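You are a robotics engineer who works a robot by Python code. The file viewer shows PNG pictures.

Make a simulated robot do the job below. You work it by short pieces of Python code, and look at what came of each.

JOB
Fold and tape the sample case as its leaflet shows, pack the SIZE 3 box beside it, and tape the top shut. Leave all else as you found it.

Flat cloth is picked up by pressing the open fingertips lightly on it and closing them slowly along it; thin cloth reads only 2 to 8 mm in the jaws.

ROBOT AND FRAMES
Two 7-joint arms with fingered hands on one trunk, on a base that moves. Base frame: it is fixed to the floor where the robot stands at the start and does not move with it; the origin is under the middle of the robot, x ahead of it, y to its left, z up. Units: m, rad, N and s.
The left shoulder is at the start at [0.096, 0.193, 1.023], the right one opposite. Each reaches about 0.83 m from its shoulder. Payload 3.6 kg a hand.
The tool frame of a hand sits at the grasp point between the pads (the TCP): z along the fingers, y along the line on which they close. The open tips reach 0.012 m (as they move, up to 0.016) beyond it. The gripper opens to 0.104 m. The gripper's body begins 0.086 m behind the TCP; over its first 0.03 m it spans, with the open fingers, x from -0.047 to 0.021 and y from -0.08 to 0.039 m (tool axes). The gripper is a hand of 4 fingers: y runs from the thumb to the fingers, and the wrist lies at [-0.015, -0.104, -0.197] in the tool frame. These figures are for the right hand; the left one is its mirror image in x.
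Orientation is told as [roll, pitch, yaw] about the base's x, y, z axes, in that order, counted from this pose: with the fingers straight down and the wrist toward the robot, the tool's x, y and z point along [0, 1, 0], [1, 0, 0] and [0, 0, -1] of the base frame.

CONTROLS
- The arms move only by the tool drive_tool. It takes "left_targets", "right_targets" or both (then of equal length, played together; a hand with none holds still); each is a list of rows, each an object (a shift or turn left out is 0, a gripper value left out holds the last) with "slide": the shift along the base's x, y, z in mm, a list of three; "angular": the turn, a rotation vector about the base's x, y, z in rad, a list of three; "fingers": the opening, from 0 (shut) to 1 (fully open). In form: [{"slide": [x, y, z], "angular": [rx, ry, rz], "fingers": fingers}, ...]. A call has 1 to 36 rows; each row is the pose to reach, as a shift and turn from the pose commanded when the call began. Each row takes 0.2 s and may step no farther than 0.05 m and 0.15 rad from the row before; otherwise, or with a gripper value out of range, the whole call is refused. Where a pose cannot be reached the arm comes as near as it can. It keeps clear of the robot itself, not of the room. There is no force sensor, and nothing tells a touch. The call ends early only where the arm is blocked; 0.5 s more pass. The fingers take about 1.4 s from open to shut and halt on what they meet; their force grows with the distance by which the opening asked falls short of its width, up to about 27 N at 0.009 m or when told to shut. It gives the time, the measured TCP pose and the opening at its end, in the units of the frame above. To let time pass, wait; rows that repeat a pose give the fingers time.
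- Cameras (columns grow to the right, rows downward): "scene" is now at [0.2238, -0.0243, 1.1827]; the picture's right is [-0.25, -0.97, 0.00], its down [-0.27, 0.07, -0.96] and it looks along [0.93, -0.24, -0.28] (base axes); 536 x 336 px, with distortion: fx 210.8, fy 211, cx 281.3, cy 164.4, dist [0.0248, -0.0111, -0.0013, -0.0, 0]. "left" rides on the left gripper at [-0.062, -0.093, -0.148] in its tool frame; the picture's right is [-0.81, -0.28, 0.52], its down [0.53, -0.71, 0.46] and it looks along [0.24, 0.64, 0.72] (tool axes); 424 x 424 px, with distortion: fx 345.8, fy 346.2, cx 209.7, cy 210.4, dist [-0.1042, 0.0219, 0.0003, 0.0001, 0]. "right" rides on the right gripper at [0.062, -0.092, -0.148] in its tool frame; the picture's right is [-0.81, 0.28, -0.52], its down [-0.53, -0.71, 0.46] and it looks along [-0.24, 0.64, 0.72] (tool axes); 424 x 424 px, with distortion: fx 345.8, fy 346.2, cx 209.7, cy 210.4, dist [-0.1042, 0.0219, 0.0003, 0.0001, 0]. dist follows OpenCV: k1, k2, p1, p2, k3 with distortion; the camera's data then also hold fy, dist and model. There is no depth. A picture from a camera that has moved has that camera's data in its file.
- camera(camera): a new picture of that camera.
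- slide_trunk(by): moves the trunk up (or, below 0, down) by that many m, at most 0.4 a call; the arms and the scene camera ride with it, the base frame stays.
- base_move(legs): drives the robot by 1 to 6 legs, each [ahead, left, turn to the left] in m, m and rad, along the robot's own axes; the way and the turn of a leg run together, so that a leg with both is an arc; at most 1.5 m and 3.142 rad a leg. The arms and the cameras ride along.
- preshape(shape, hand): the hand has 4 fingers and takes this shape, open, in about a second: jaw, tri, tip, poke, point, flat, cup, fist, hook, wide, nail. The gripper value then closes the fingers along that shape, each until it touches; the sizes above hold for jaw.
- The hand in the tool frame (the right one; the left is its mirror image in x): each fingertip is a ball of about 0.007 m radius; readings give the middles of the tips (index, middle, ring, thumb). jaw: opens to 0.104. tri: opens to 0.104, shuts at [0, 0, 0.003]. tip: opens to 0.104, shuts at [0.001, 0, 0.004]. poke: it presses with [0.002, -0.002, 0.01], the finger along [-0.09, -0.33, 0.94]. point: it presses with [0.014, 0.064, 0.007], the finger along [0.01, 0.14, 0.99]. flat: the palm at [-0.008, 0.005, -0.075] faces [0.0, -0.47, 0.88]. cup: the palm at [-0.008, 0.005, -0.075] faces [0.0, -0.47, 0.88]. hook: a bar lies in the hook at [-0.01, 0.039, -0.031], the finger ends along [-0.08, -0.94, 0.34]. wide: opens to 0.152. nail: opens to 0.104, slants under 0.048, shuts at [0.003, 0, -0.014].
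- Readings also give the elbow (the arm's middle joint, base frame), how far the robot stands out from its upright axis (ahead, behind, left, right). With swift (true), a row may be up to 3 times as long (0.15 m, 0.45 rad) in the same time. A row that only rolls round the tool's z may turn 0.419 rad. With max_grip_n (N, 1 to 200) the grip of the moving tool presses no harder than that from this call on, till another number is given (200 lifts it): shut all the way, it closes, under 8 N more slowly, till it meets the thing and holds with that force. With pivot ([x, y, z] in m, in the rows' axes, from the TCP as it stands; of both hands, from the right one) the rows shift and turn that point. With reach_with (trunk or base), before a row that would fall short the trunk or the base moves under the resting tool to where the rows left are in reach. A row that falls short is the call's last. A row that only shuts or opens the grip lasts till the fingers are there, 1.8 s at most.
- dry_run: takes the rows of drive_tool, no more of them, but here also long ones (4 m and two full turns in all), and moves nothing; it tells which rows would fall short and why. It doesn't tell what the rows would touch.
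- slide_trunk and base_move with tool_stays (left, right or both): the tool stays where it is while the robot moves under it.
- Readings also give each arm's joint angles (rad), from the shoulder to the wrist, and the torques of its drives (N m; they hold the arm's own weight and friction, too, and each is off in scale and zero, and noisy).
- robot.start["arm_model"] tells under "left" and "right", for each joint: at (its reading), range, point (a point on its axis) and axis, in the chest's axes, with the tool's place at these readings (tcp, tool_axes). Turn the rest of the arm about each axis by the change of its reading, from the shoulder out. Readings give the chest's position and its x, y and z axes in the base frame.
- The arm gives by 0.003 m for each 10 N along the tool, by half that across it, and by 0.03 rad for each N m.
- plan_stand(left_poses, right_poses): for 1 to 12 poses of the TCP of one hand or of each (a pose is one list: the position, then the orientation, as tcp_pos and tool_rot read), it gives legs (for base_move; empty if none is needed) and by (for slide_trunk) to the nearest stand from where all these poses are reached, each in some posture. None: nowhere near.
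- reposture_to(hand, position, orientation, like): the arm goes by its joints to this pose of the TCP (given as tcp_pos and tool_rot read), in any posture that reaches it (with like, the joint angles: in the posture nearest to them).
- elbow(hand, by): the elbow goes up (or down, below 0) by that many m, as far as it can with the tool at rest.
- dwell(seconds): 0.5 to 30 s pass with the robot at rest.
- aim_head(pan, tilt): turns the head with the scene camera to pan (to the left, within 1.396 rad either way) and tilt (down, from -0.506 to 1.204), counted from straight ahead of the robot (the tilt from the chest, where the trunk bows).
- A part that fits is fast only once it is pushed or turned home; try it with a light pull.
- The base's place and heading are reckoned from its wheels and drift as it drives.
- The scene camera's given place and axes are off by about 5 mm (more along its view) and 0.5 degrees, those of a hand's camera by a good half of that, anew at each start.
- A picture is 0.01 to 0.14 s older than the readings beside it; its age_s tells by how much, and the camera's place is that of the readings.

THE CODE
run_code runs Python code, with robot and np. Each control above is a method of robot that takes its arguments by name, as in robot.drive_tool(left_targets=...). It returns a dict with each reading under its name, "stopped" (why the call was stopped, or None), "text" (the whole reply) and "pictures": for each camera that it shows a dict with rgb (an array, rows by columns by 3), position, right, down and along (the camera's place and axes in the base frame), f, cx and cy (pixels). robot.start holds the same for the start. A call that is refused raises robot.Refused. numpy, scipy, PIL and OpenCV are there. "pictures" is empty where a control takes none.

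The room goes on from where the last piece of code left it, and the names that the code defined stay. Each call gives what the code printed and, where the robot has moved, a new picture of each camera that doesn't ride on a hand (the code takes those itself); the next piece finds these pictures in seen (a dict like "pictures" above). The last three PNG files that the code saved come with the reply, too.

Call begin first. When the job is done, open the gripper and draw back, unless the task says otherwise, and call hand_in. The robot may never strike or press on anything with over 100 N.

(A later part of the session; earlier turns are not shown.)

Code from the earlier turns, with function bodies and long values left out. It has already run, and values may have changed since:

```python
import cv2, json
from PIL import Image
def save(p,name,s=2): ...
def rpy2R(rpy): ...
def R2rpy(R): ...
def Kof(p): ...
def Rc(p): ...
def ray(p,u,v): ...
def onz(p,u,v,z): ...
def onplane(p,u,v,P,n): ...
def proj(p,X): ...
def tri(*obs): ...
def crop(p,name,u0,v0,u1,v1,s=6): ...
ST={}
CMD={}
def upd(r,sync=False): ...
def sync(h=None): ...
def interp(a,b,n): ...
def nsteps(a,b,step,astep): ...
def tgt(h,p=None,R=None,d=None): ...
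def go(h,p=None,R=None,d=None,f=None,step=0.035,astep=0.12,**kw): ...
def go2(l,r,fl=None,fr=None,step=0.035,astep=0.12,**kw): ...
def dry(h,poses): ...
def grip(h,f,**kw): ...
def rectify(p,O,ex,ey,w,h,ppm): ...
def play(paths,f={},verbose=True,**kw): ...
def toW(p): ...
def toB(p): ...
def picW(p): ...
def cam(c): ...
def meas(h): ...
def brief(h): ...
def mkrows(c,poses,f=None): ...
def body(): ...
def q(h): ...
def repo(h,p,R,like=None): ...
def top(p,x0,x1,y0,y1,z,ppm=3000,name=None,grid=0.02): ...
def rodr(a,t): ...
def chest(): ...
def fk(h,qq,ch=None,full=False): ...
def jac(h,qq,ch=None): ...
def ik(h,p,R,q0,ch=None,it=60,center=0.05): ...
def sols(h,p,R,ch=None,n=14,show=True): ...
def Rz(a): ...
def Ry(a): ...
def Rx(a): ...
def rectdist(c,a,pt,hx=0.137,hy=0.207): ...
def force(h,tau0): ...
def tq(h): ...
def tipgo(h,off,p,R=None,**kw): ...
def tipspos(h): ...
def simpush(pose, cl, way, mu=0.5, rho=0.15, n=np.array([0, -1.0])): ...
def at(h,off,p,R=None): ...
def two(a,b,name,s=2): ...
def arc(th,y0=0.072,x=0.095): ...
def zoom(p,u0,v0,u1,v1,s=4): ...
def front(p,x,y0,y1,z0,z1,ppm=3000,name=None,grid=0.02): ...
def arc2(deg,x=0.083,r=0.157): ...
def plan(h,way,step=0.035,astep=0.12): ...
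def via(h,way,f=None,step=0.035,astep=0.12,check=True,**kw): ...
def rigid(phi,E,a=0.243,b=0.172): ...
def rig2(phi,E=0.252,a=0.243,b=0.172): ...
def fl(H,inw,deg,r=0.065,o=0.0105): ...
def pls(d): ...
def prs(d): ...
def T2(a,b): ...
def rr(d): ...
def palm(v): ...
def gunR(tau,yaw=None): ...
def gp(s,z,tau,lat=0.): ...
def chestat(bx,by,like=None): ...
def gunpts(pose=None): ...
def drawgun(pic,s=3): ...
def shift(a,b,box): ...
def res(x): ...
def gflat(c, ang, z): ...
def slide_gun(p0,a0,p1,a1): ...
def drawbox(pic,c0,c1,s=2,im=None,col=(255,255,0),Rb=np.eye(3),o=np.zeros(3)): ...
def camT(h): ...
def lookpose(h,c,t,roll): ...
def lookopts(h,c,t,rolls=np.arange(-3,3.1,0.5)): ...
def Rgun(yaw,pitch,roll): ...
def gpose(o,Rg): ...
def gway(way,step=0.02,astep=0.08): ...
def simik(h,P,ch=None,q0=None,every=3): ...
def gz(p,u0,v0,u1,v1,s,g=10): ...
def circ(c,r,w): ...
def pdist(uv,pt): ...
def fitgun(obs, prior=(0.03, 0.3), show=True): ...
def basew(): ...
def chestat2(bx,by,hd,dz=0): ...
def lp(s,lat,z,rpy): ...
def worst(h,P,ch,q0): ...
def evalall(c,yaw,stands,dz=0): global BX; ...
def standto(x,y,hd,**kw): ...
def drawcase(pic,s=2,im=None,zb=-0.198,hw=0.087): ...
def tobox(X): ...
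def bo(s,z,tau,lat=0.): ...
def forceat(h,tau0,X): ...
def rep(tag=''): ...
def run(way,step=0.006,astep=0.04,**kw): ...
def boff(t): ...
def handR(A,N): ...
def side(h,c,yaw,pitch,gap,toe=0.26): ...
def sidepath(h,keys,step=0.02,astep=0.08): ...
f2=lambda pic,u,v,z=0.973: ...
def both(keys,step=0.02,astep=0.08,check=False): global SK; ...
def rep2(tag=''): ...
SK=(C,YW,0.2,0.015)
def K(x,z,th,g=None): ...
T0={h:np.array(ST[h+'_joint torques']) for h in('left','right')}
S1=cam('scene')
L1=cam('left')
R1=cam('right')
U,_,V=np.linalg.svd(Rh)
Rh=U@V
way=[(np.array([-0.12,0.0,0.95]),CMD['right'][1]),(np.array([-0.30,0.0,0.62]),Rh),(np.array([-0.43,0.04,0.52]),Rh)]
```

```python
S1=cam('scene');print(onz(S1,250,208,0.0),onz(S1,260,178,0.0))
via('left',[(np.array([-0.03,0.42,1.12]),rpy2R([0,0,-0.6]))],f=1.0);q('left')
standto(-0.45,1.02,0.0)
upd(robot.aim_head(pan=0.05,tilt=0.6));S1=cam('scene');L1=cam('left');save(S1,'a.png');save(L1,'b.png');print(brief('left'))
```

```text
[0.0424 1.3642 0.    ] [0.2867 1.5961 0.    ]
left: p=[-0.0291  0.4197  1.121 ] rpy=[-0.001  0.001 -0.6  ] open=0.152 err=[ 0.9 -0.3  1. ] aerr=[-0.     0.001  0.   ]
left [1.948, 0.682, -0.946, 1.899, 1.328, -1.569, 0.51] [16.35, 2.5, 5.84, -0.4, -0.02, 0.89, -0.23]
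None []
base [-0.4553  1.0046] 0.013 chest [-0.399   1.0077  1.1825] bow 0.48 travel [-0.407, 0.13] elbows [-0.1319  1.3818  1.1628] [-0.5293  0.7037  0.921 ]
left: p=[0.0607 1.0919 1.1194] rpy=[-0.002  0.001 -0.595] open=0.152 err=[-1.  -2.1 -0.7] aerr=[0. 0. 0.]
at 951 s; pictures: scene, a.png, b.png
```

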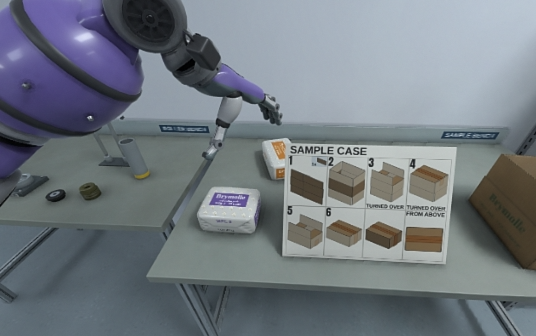

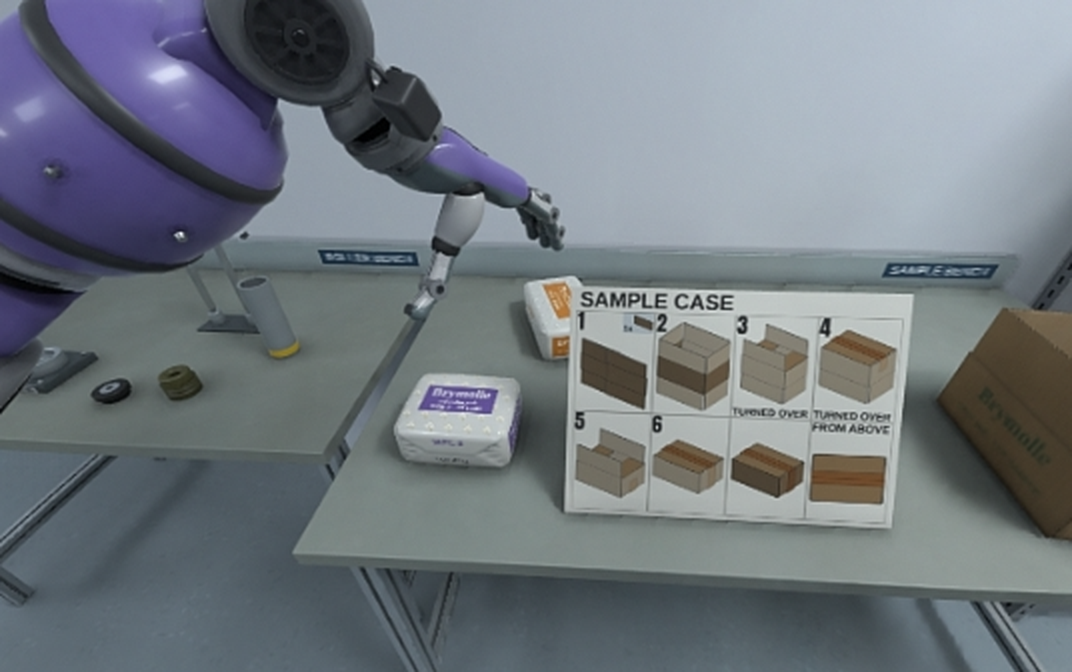

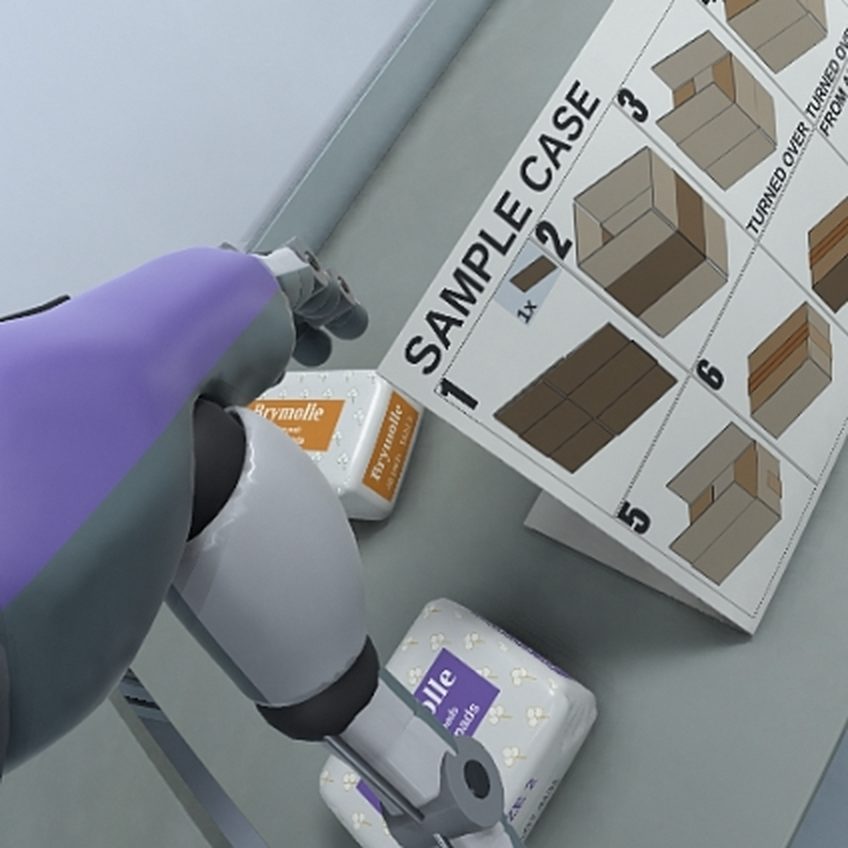

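```python
print(onz(S1,185,285,0.75),onz(S1,148,276,0.78),ST['stands out'])
standto(-0.24,1.06,0.0)
upd(robot.aim_head(pan=0.0,tilt=0.7))
S1=cam('scene');L1=cam('left');print(brief('left'));q('left')
Image.fromarray(np.hstack([top(S1,0.33,0.65,0.92,1.22,0.855,2500),top(L1,0.33,0.65,0.92,1.22,0.855,2500)])).save('a.png');save(L1,'b.png')
```

```text
[-0.0121  1.2743  0.75  ] [-0.0103  1.3612  0.78  ] [0.61, 0.26, 0.447, 0.479]
None []
base [-0.2424  1.055 ] 0.014 chest [-0.1894  1.0608  1.1834] bow 0.48 travel [-0.407, 0.13] elbows [0.0819 1.4381 1.163 ] [-0.32    0.7585  0.922 ]
left: p=[0.2735 1.1452 1.1212] rpy=[-0.002  0.001 -0.595] open=0.152 err=[0.1 0.1 0.2] aerr=[0. 0. 0.]
left [1.948, 0.684, -0.946, 1.899, 1.328, -1.569, 0.511] [16.85, 1.76, 5.82, -0.52, -0.06, 0.82, -0.15]
at 954 s; pictures: scene, a.png, b.png
```

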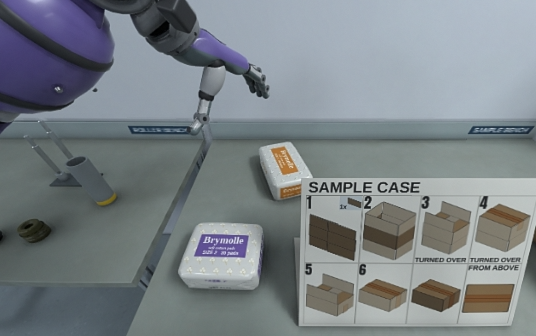

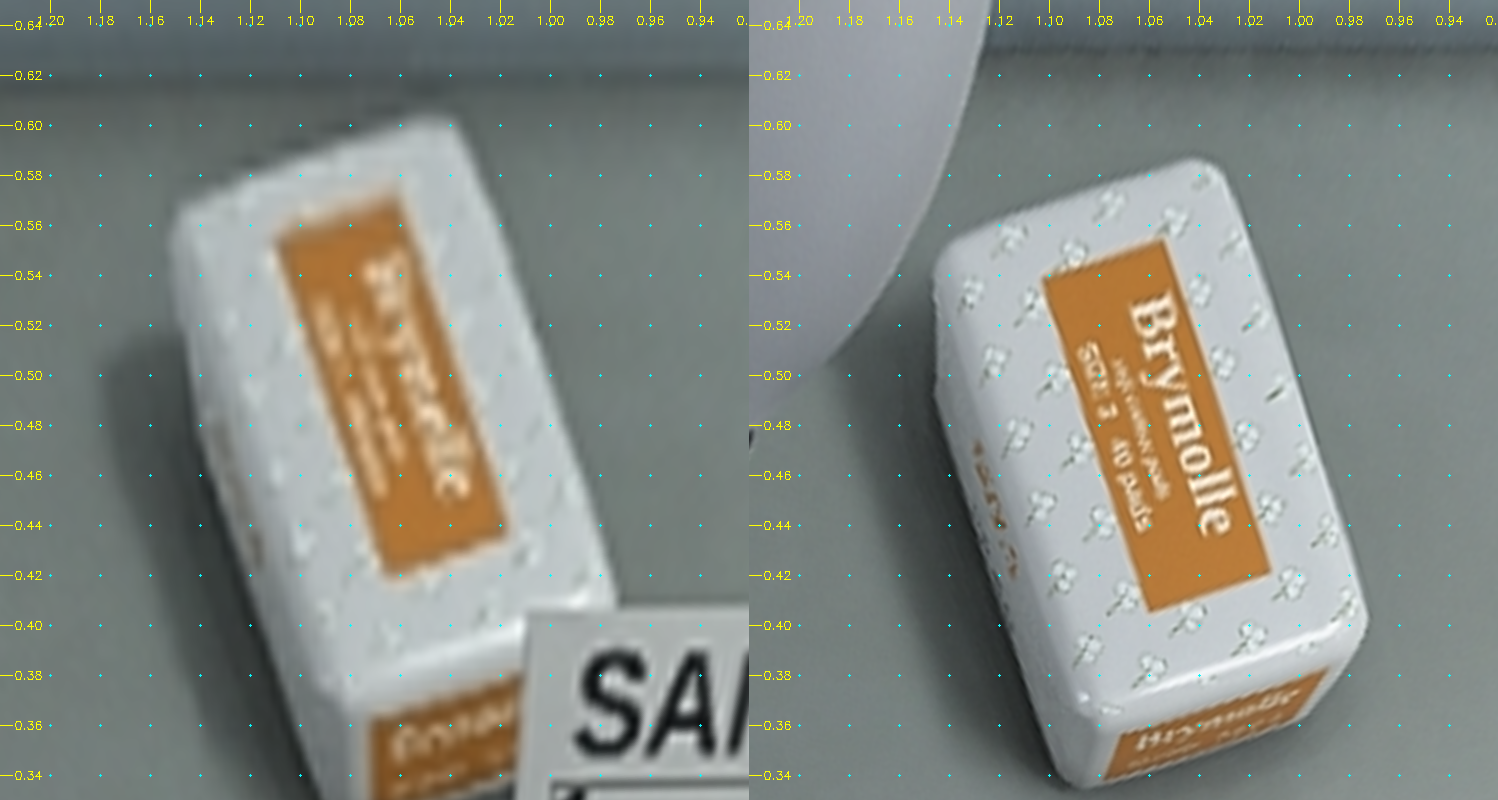

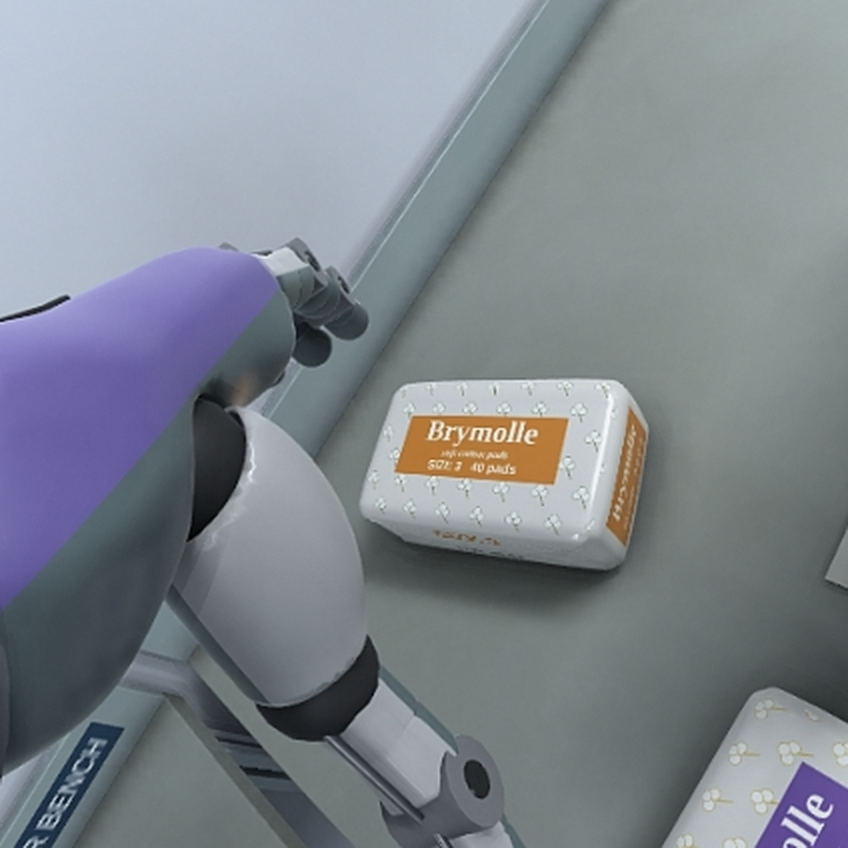

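```python
La=L1
via('left',[(np.array([0.36,1.10,1.02]),rpy2R([0,0,-0.8]))]);q('left')
Lb=cam('left')
def orange_quad(pic,seed):
    hsv=cv2.cvtColor(cv2.resize(pic['rgb'],None,fx=4,fy=4,interpolation=cv2.INTER_CUBIC),cv2.COLOR_RGB2HSV)
    m=((hsv[...,1]>90)&(hsv[...,0]>5)&(hsv[...,0]<25)).astype(np.uint8)
    cs,_=cv2.findContours(m,cv2.RETR_EXTERNAL,cv2.CHAIN_APPROX_NONE)
    c=max(cs,key=lambda c:cv2.pointPolygonTest(c,(float(seed[0]*4),float(seed[1]*4)),True))
    hull=cv2.convexHull(c);qd=cv2.approxPolyDP(hull,0.03*cv2.arcLength(hull,True),True)[:,0]
    return (qd+0.5)/4-0.5
qa=orange_quad(La,proj(La,[0.48,1.057,0.855])[0]);qb=orange_quad(Lb,proj(Lb,[0.48,1.057,0.855])[0]);print(qa,qb)
X=[]
for a in qa:
    pa=onz(La,*a,0.855);b=min(qb,key=lambda b:np.linalg.norm(onz(Lb,*b,0.855)-pa));x,e=tri((La,*a),(Lb,*b));X.append(x);print(x,e)
save(Lb,'b.png')
```

```text
left: p=[0.3605 1.1013 1.018 ] rpy=[ 0.003  0.001 -0.797] open=0.152 err=[ 0.5  1.3 -2. ] aerr=[ 0.003 -0.001  0.003]
left [1.801, 0.483, -1.04, 1.504, 1.239, -1.314, 0.093] [19.35, 2.58, 5.87, 1.37, 0.1, 0.98, -0.12]
[[197.375 233.875]
 [206.875 207.625]
 [283.375 210.125]
 [275.875 241.375]] [[277.625 231.375]
 [275.875 276.875]
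 [180.625 282.875]
 [173.625 245.125]]
[0.2902 1.1261 1.124 ] [0.006, 0.006]
[0.5659 1.0508 0.8403] [0.0002, 0.0002]
[0.4101 1.0187 0.872 ] [0.0003, 0.0003]
[0.3972 1.0631 0.87  ] [0.0, 0.0]
at 955 s; pictures: scene, b.png
```

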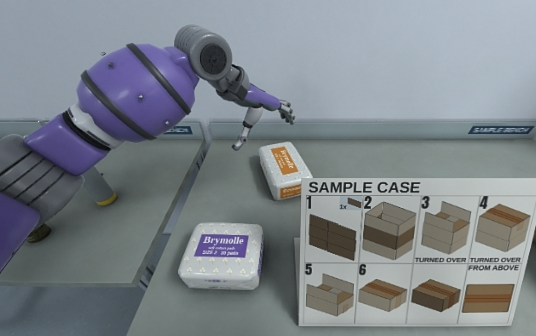

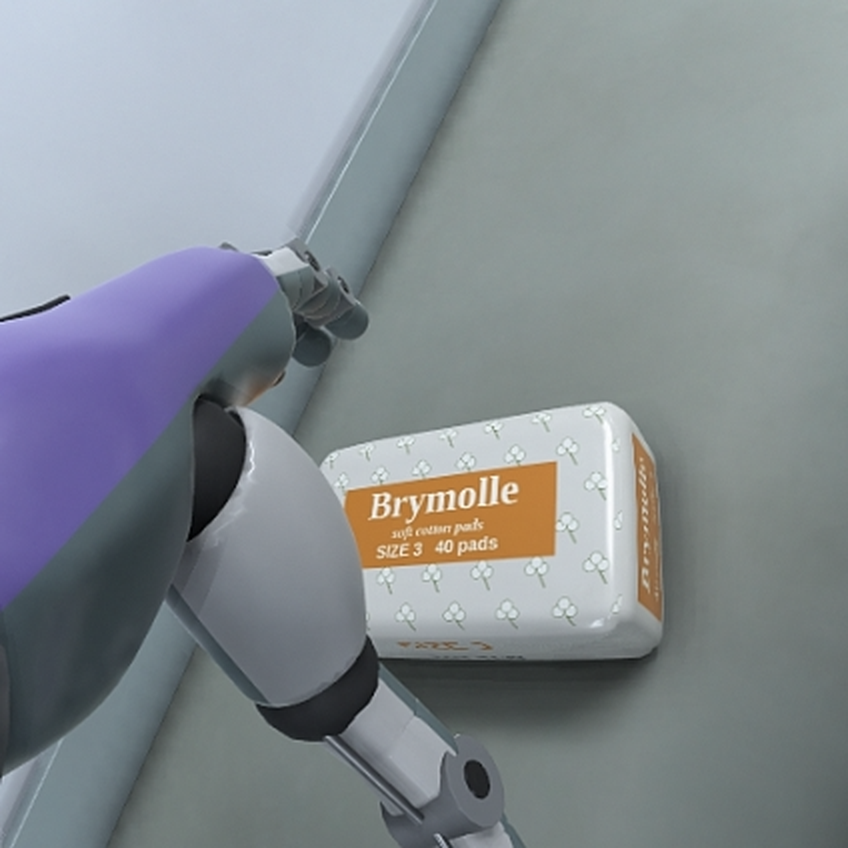

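```python
c4=np.array([onz(La,*a,0.871) for a in qa]);print(c4,c4.mean(0));d=(c4[0]+c4[1]-c4[2]-c4[3]);PY=float(np.arctan2(d[1],d[0]));print(PY)
PC=c4.mean(0)
def drawpack(pic,s=2,L=0.198,Wd=0.116,H=0.091): return drawbox(pic,[-L/2,-Wd/2,-H],[L/2,Wd/2,0],s,None,(255,0,0),Rz(PY),PC)
Image.fromarray(np.vstack([drawpack(La,5)[170*5:300*5,160*5:350*5],drawpack(Lb,5)[190*5:350*5,160*5:350*5]])).save('a.png')
```

```text
[[0.5248 1.1021 0.871 ]
 [0.537  1.0576 0.871 ]
 [0.4106 1.0186 0.871 ]
 [0.3966 1.0634 0.871 ]] [0.4672 1.0604 0.871 ]
0.2962537853058705
at 955 s; pictures: a.png
```

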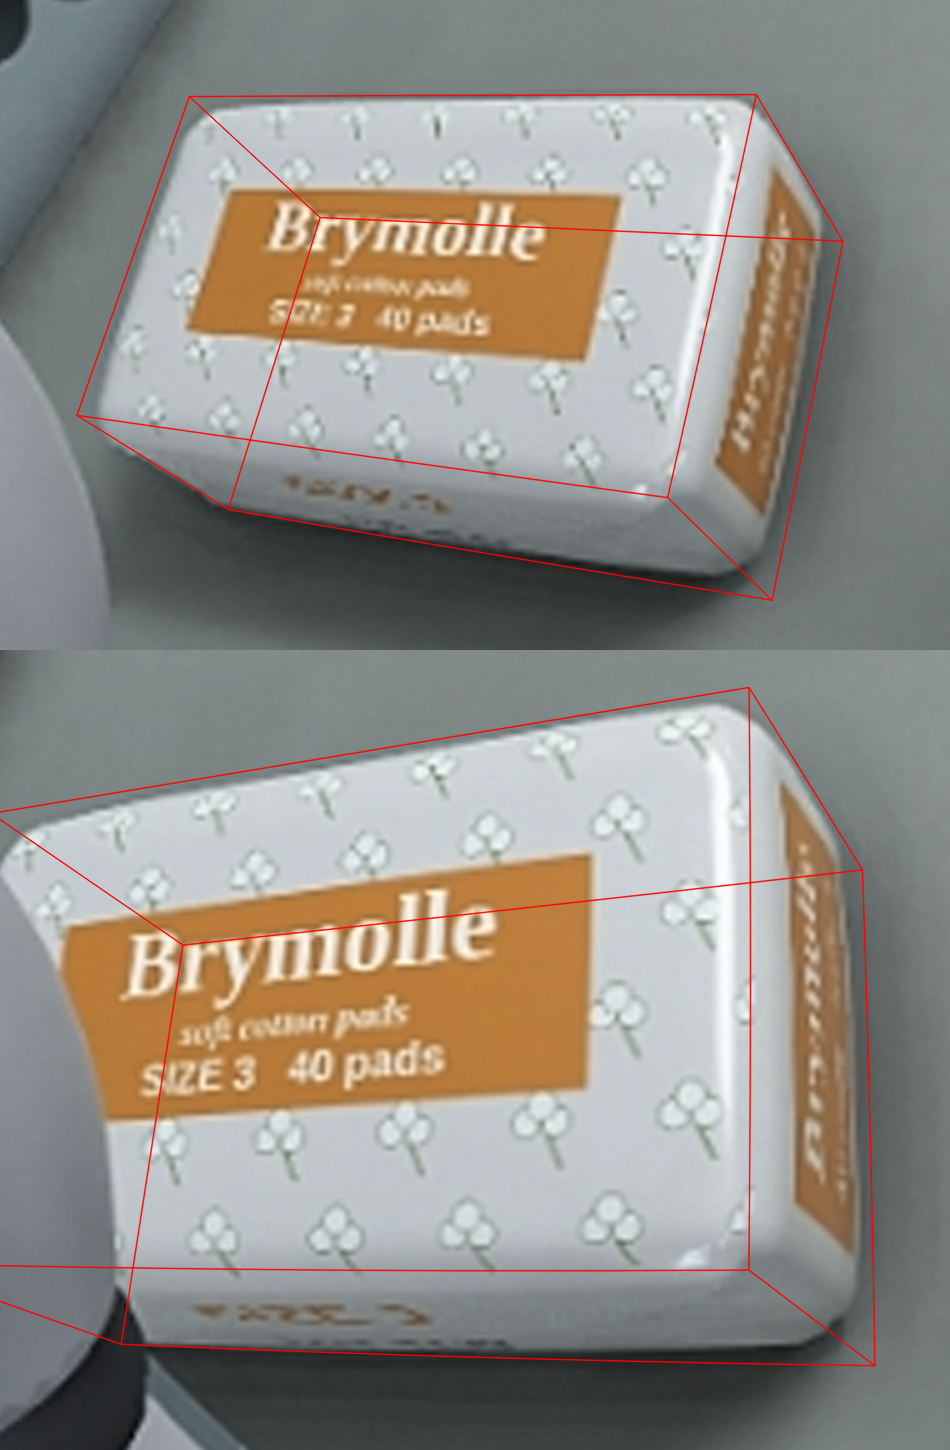

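```python
print(ST['left_fingertips'])
def packR(yaw,tilt=0.2,pit=0.0): return Rz(yaw)@Ry(-tilt)@rpy2R([0,pit,-1.571])
Rp=packR(PY);print(Rp[:,2],R2rpy(Rp))
pg=PC+[0,0,-0.036]
for st in[(-0.24,1.055,0.014),(-0.19,1.04,-0.1),(-0.19,1.0,-0.15)]:
    ch=chestat2(*st);qq,e,mg,pts=ik('left',pg,Rp,np.array(ST['left_joint angles']),ch);print(st,qq.round(2),round(e,3),round(mg,2),pts[3].round(2),pts[5].round(2))
```

```text
[[-0.006, 0.0819, -0.0134], [0.0105, 0.0843, -0.0133], [0.0279, 0.0841, -0.0173], [0.0, -0.0829, -0.0147]]
[ 0.19    0.058  -0.9801] [ 0.2     0.     -1.2747]
(-0.24, 1.055, 0.014) [ 1.8  -0.17 -1.01  0.04  1.56 -0.94 -1.41] 0.014 0.01 [0.13 1.18 1.11] [0.4  1.15 1.03]
(-0.19, 1.04, -0.1) [ 1.56  0.44 -1.11  1.13  1.33 -0.94 -0.75] 0.0 0.85 [0.17 1.31 1.05] [0.41 1.15 1.03]
(-0.19, 1.0, -0.15) [ 1.51  0.61 -1.07  1.22  1.38 -0.95 -0.79] 0.0 1.01 [0.17 1.31 1.05] [0.41 1.15 1.03]
at 955 s; pictures: none, as the robot has not moved
```

```python
standto(-0.20,1.02,-0.12,tool_stays='left');sync('left');sync('right')
Lc=cam('left');Image.fromarray(drawpack(Lc,5)[190*5:350*5,160*5:350*5]).save('b.png')
via('left',[(pg+[-0.015,0,0.11],Rp),(pg+[-0.01,0,0.06],Rp)],f=1.0);q('left')
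L1=cam('left');Image.fromarray(drawpack(L1,3)).save('a.png');print((tipspos('left')-PC)@Rz(PY))
```

```text
None []
base [-0.1978  1.0224] -0.119 chest [-0.1483  1.0184  1.1805] bow 0.49 travel [-0.405, 0.131] elbows [0.1318 1.4009 1.1109] [-0.3183  0.7362  0.9181]
left: p=[0.4582 1.0622 0.8936] rpy=[ 0.197 -0.003 -1.274] open=0.152 err=[ 1.   1.7 -1.4] aerr=[-0.004  0.002  0.001]
left [1.607, 0.539, -1.028, 1.241, 1.346, -1.077, -0.703] [19.73, 3.63, 5.73, 2.24, 0.33, 0.89, -0.04]
[[-0.0166 -0.0776  0.0348]
 [-0.0004 -0.0799  0.038 ]
 [ 0.0159 -0.0797  0.0453]
 [-0.0111  0.0872  0.0368]]
at 961 s; pictures: scene, b.png, a.png
```

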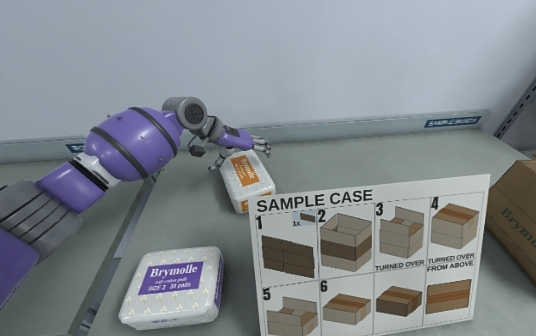

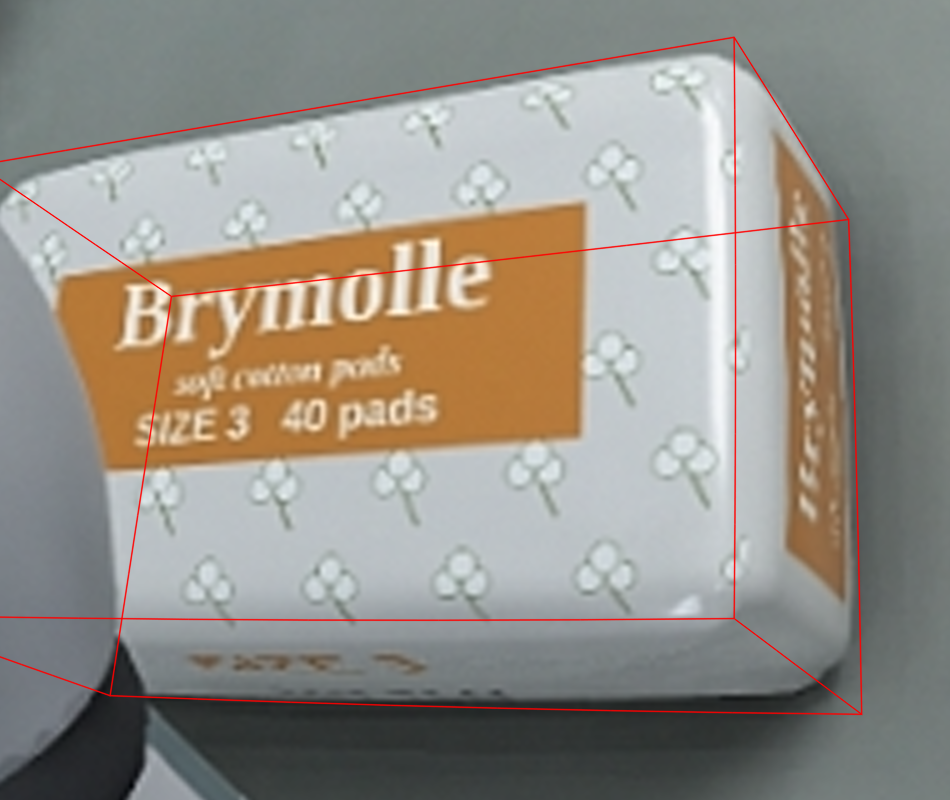

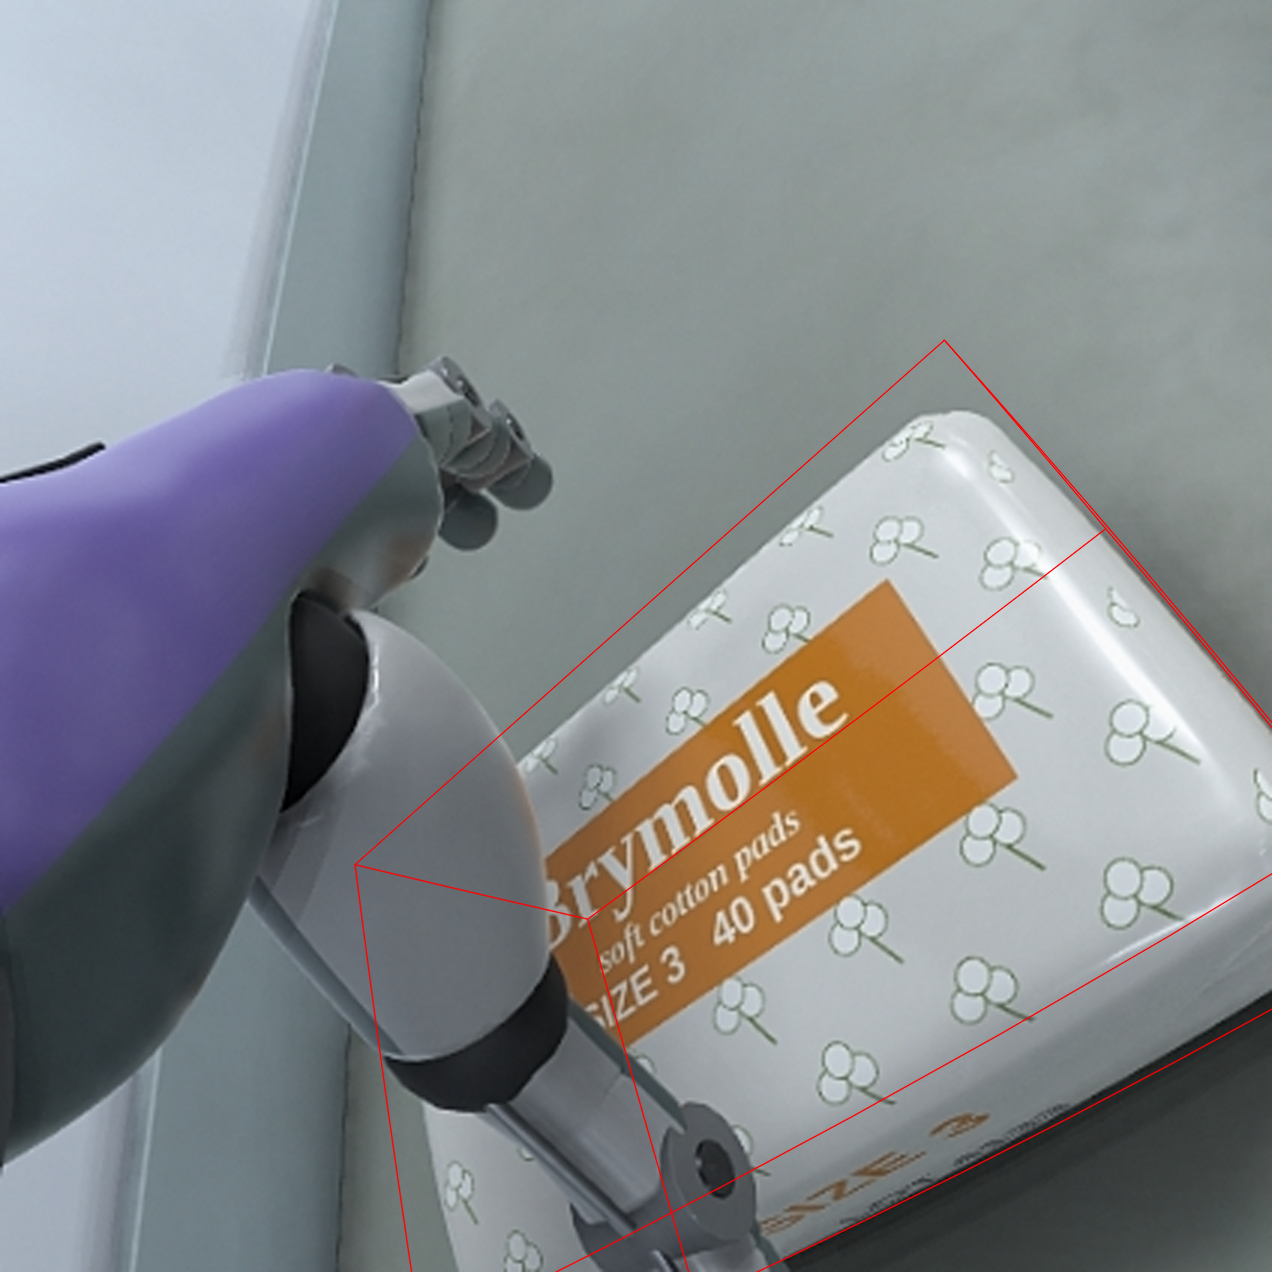

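```python
pg=PC+[0,0,-0.029]
go('left',p=pg,step=0.012);T0L=np.array(ST['left_joint torques'])
grip('left',0,max_grip_n=12);upd(robot.dwell(seconds=1));print(ST['left_opening'],ST['left_fingertips']);La=cam('left')
go('left',d=[0,0,0.015],step=0.005);upd(robot.dwell(seconds=2));print(ST['left_opening'],ST['left_fingertips'],force('left',T0L));Lb=cam('left')
two(La,Lb,'a.png');Image.fromarray(zoom(cam('scene'),180,100,320,240,6)).save('b.png')
```

```text
left: p=[0.4691 1.0613 0.8421] rpy=[ 0.197 -0.003 -1.272] open=0.152 err=[1.9 0.9 0.1] aerr=[-0.004  0.002  0.003]
left: p=[0.4686 1.0602 0.8442] rpy=[ 0.198 -0.005 -1.274] open=0.132 err=[ 1.4 -0.3  2.2] aerr=[-0.005  0.     0.001]
0.131 [[-0.0066, 0.073, -0.0069], [0.0117, 0.0724, -0.0052], [0.0283, 0.0687, -0.0057], [-0.0003, -0.0694, -0.004]]
left: p=[0.4682 1.0611 0.8569] rpy=[ 0.198 -0.002 -1.272] open=0.1257 err=[ 1.   0.7 -0.1] aerr=[-0.003  0.001  0.003]
0.1233 [[-0.0058, 0.0675, -0.0023], [0.0107, 0.0673, -0.0006], [0.0283, 0.0683, -0.0046], [0.0003, -0.0626, -0.0017]] [-0.0819 -0.0693  2.2537]
at 968 s; pictures: scene, a.png, b.png
```

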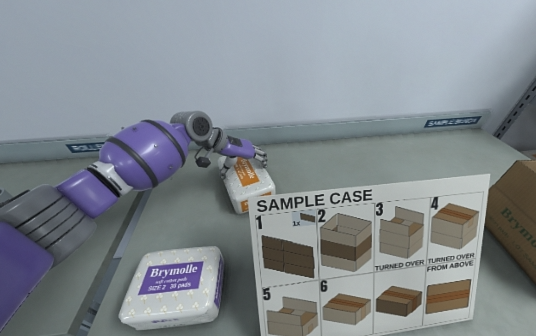

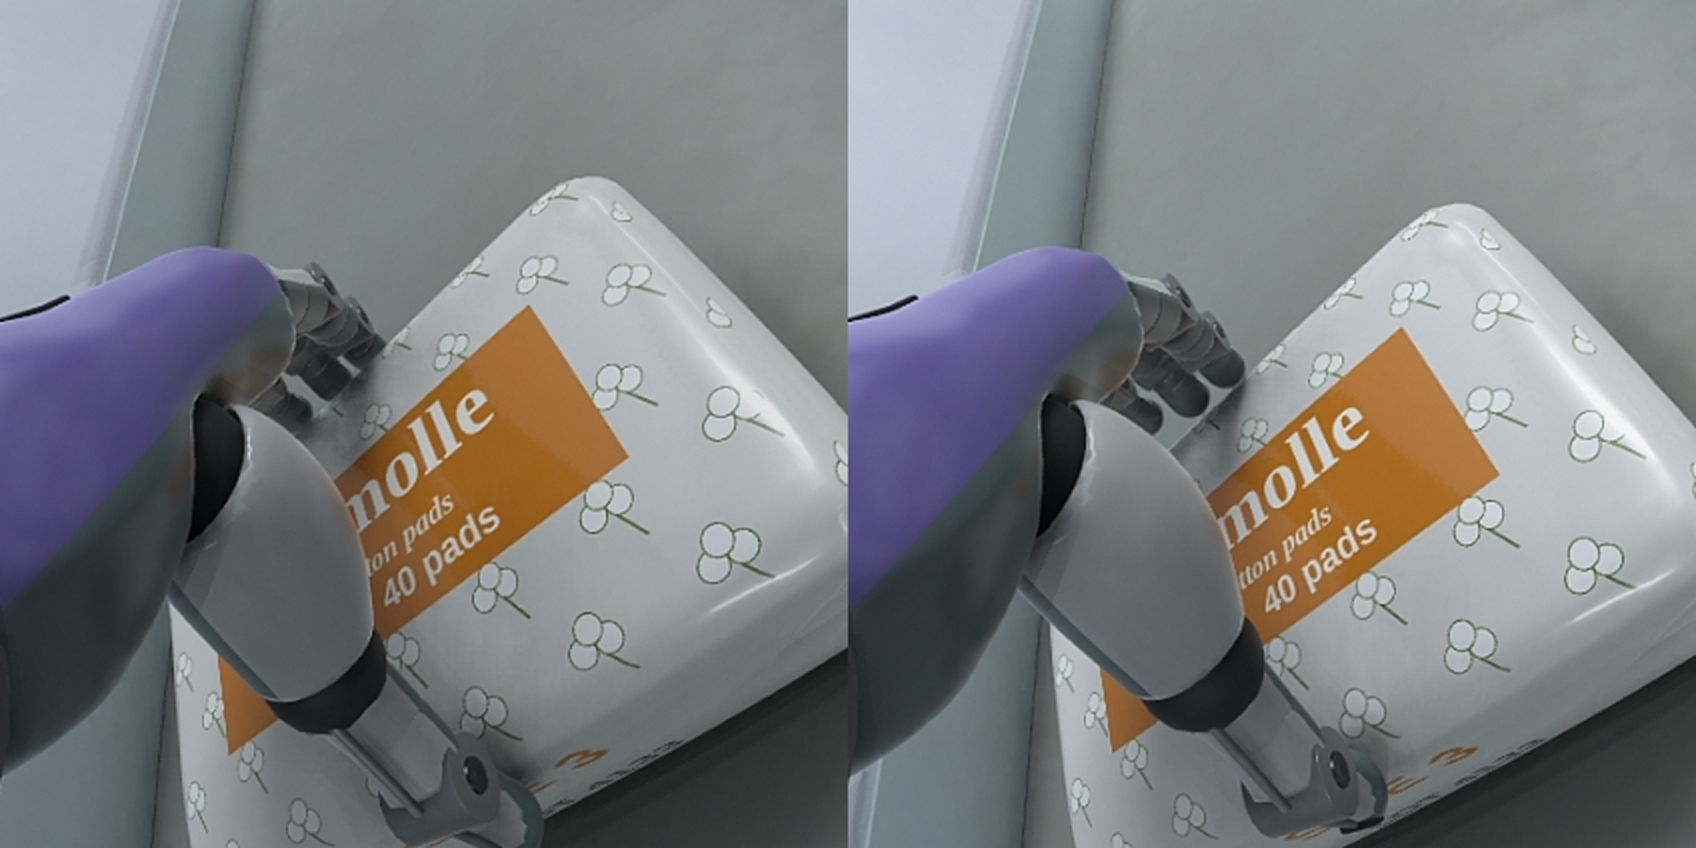

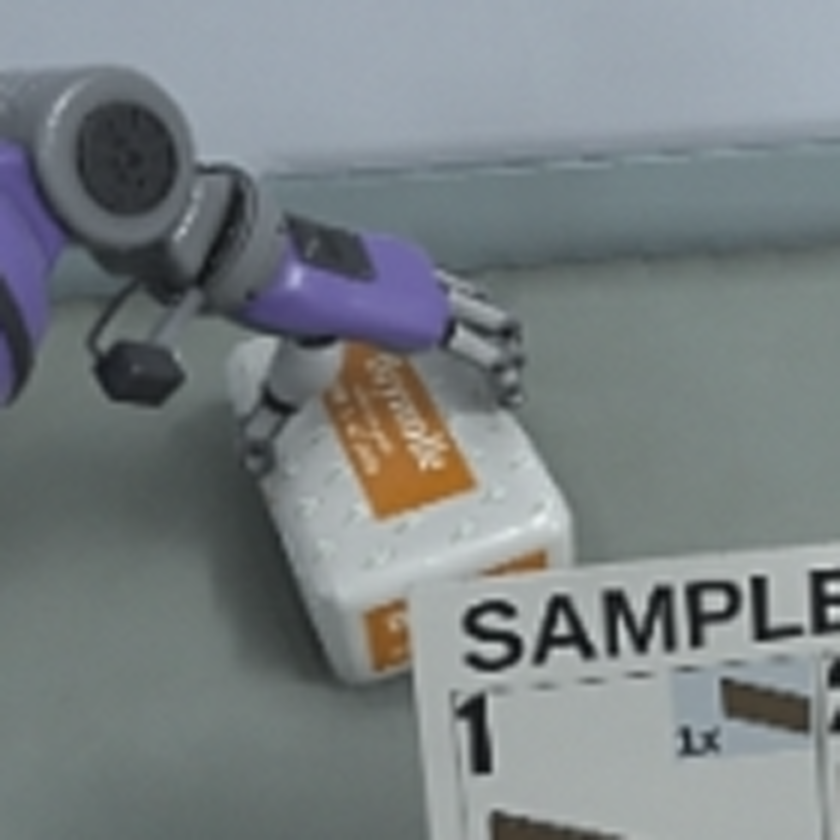

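```python
La=Lb;T1L=np.array(ST['left_joint torques'])
go('left',d=[0,0,0.006],step=0.003);upd(robot.dwell(seconds=1));print(ST['left_opening'],ST['left_fingertips'],force('left',T1L));Lb=cam('left')
two(La,Lb,'a.png')
```

```text
left: p=[0.4666 1.0603 0.8635] rpy=[ 0.197 -0.003 -1.272] open=0.1217 err=[-0.6 -0.1  0.5] aerr=[-0.004  0.002  0.003]
0.092 [[-0.0046, 0.0541, 0.0045], [0.0112, 0.0605, 0.0032], [0.0279, 0.0474, -0.0004], [0.0007, -0.0511, 0.0024]] [ 1.4386 -3.1512  3.7757]
at 970 s; pictures: scene, a.png
```

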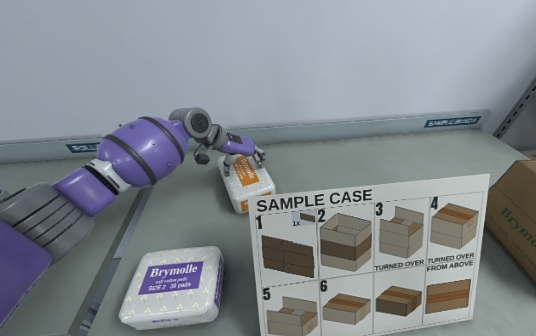

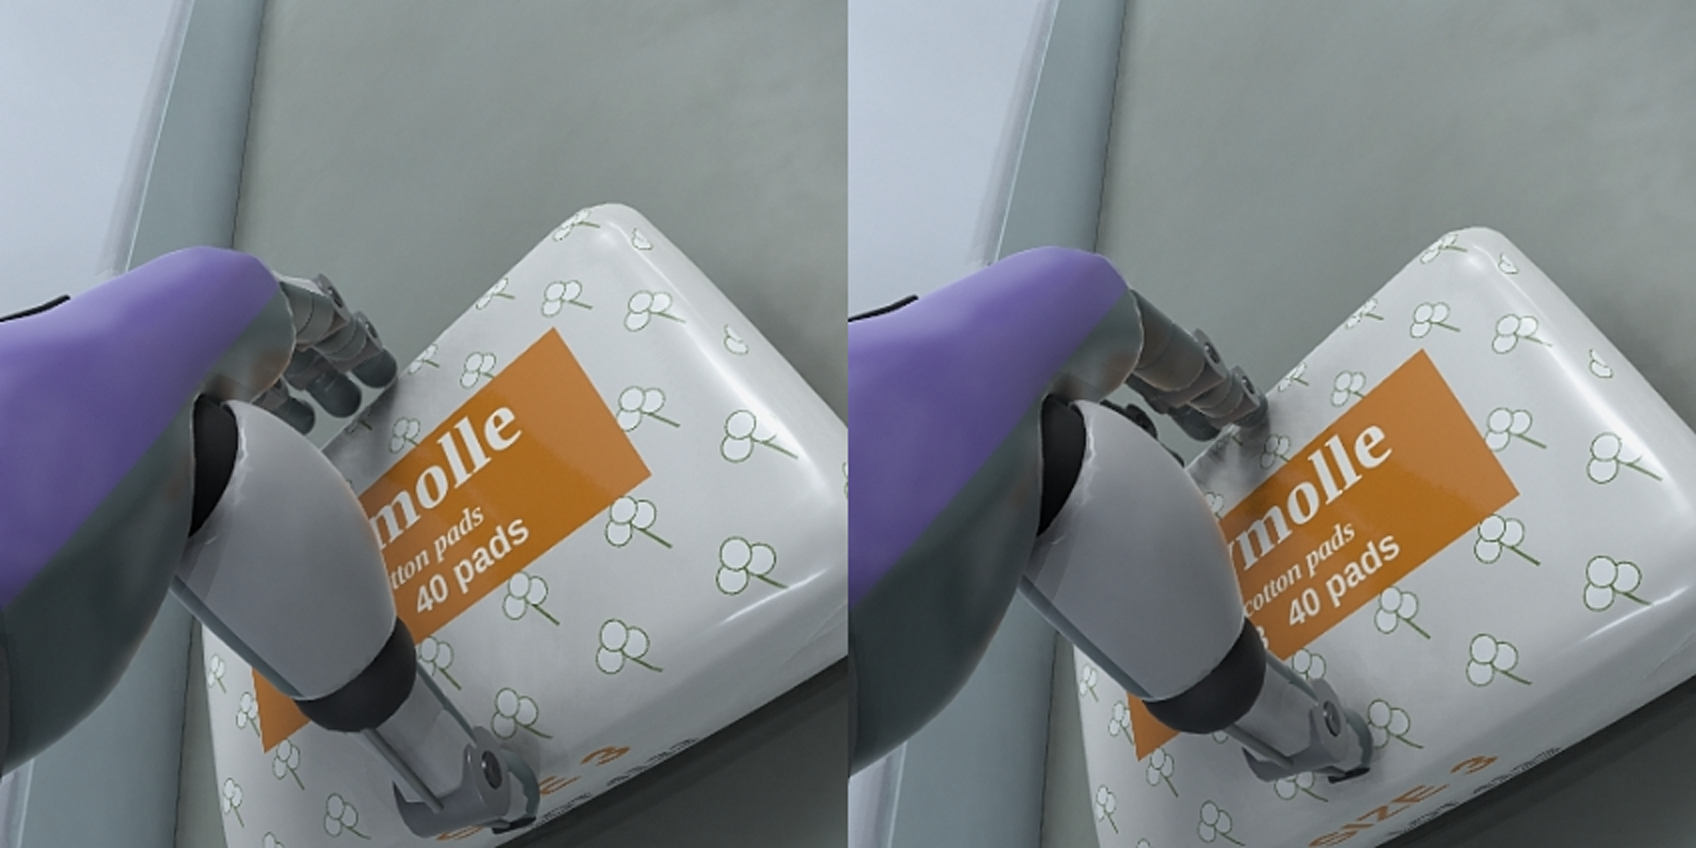

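```python
grip('left',1.0,verbose=False);go('left',d=[0,0,0.03],verbose=False);La=cam('left')
go('left',d=[0.0,-0.05,0.05],verbose=False);Lb=cam('left')
go('left',d=[-0.02,0.11,0.0],verbose=False);Lc=cam('left')
sd=[0.43,1.05,0.86];Q=[orange_quad(x,proj(x,sd)[0]) for x in(La,Lb,Lc)]
for t in([0.415,1.013,0.858],[0.402,1.061,0.858]):
    ob=[(x,*min(qq,key=lambda b:np.linalg.norm(onz(x,*b,0.858)-t))) for x,qq in zip((La,Lb,Lc),Q)];print(tri(*ob))
Image.fromarray(cv2.resize(np.hstack([x['rgb'] for x in(La,Lb,Lc)]),None,fx=1.5,fy=1.5)).save('a.png')
```

```text
(array([0.4186, 1.0124, 0.8565]), [0.0005, 0.0006, 0.0003])
(array([0.4029, 1.0611, 0.8581]), [0.0005, 0.0002, 0.0003])
at 974 s; pictures: scene, a.png
```

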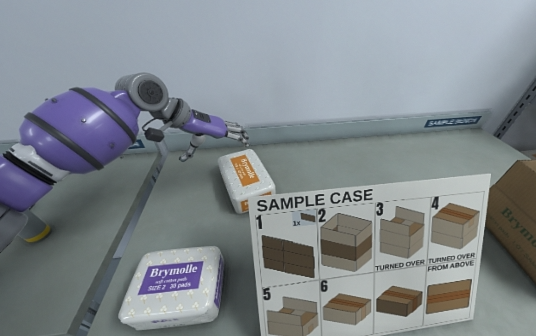

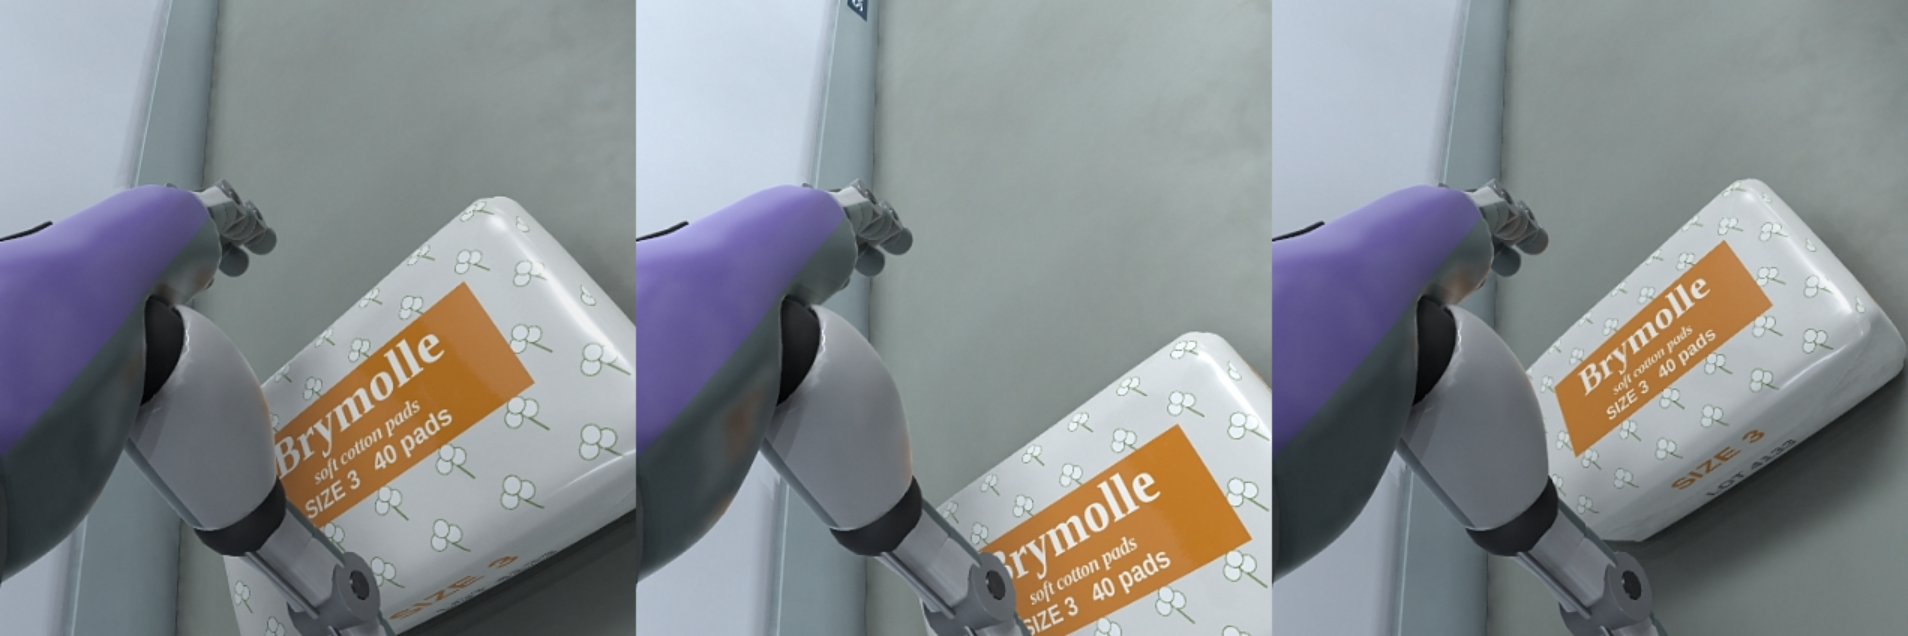

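```python
c4=np.array([onz(Lc,*a,0.857) for a in Q[2]]);print(c4);PC=c4.mean(0);u_,s_,vt=np.linalg.svd((c4-PC)[:,:2]);PY=float(np.arctan(vt[0,1]/vt[0,0]));print(PC,PY)
Rp=packR(PY,0.12);pg=PC+[0,0,-0.034]
via('left',[(pg+[-0.008,0,0.07],Rp)]);via('left',[(pg,Rp)],step=0.012);T0L=np.array(ST['left_joint torques']);q('left')
grip('left',0,max_grip_n=12);upd(robot.dwell(seconds=1));print(ST['left_opening'],ST['left_fingertips']);La=cam('left')
go('left',d=[0,0,0.012],step=0.004);upd(robot.dwell(seconds=2));print(ST['left_opening'],ST['left_fingertips'],force('left',T0L));Lb=cam('left')
two(La,Lb,'a.png')
```

```text
[[0.4182 1.013  0.857 ]
 [0.4035 1.0606 0.857 ]
 [0.5337 1.1024 0.857 ]
 [0.5485 1.0546 0.857 ]]
[0.4759 1.0577 0.857 ] 0.31147412442393346
left: p=[0.4674 1.0593 0.8936] rpy=[ 0.117  0.    -1.258] open=0.1511 err=[-0.6  1.6  0.6] aerr=[-0.001  0.003  0.002]
left: p=[0.4758 1.0582 0.8241] rpy=[ 0.119  0.002 -1.258] open=0.1512 err=[-0.1  0.5  1.1] aerr=[0.002 0.002 0.002]
left [1.578, 0.387, -1.031, 0.88, 1.438, -1.012, -0.927] [19.76, 1.71, 4.04, 2.67, 0.48, 0.82, -0.02]
left: p=[0.476  1.0577 0.8244] rpy=[ 0.12   0.001 -1.258] open=0.1482 err=[0.  0.  1.4] aerr=[0.001 0.    0.002]
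0.1482 [[-0.0058, 0.0821, -0.0133], [0.0107, 0.079, -0.0084], [0.0268, 0.0795, -0.0121], [0.0003, -0.0828, -0.0144]]
left: p=[0.4757 1.0565 0.8356] rpy=[ 0.118 -0.001 -1.257] open=0.1427 err=[-0.3 -1.2  0.6] aerr=[-0.002  0.002  0.003]
0.1349 [[-0.0065, 0.073, -0.0074], [0.0115, 0.0722, -0.0048], [0.028, 0.0737, -0.0102], [-0.0006, -0.0728, -0.006]] [ 2.0267 -4.7815 -0.093 ]
at 982 s; pictures: scene, a.png
```

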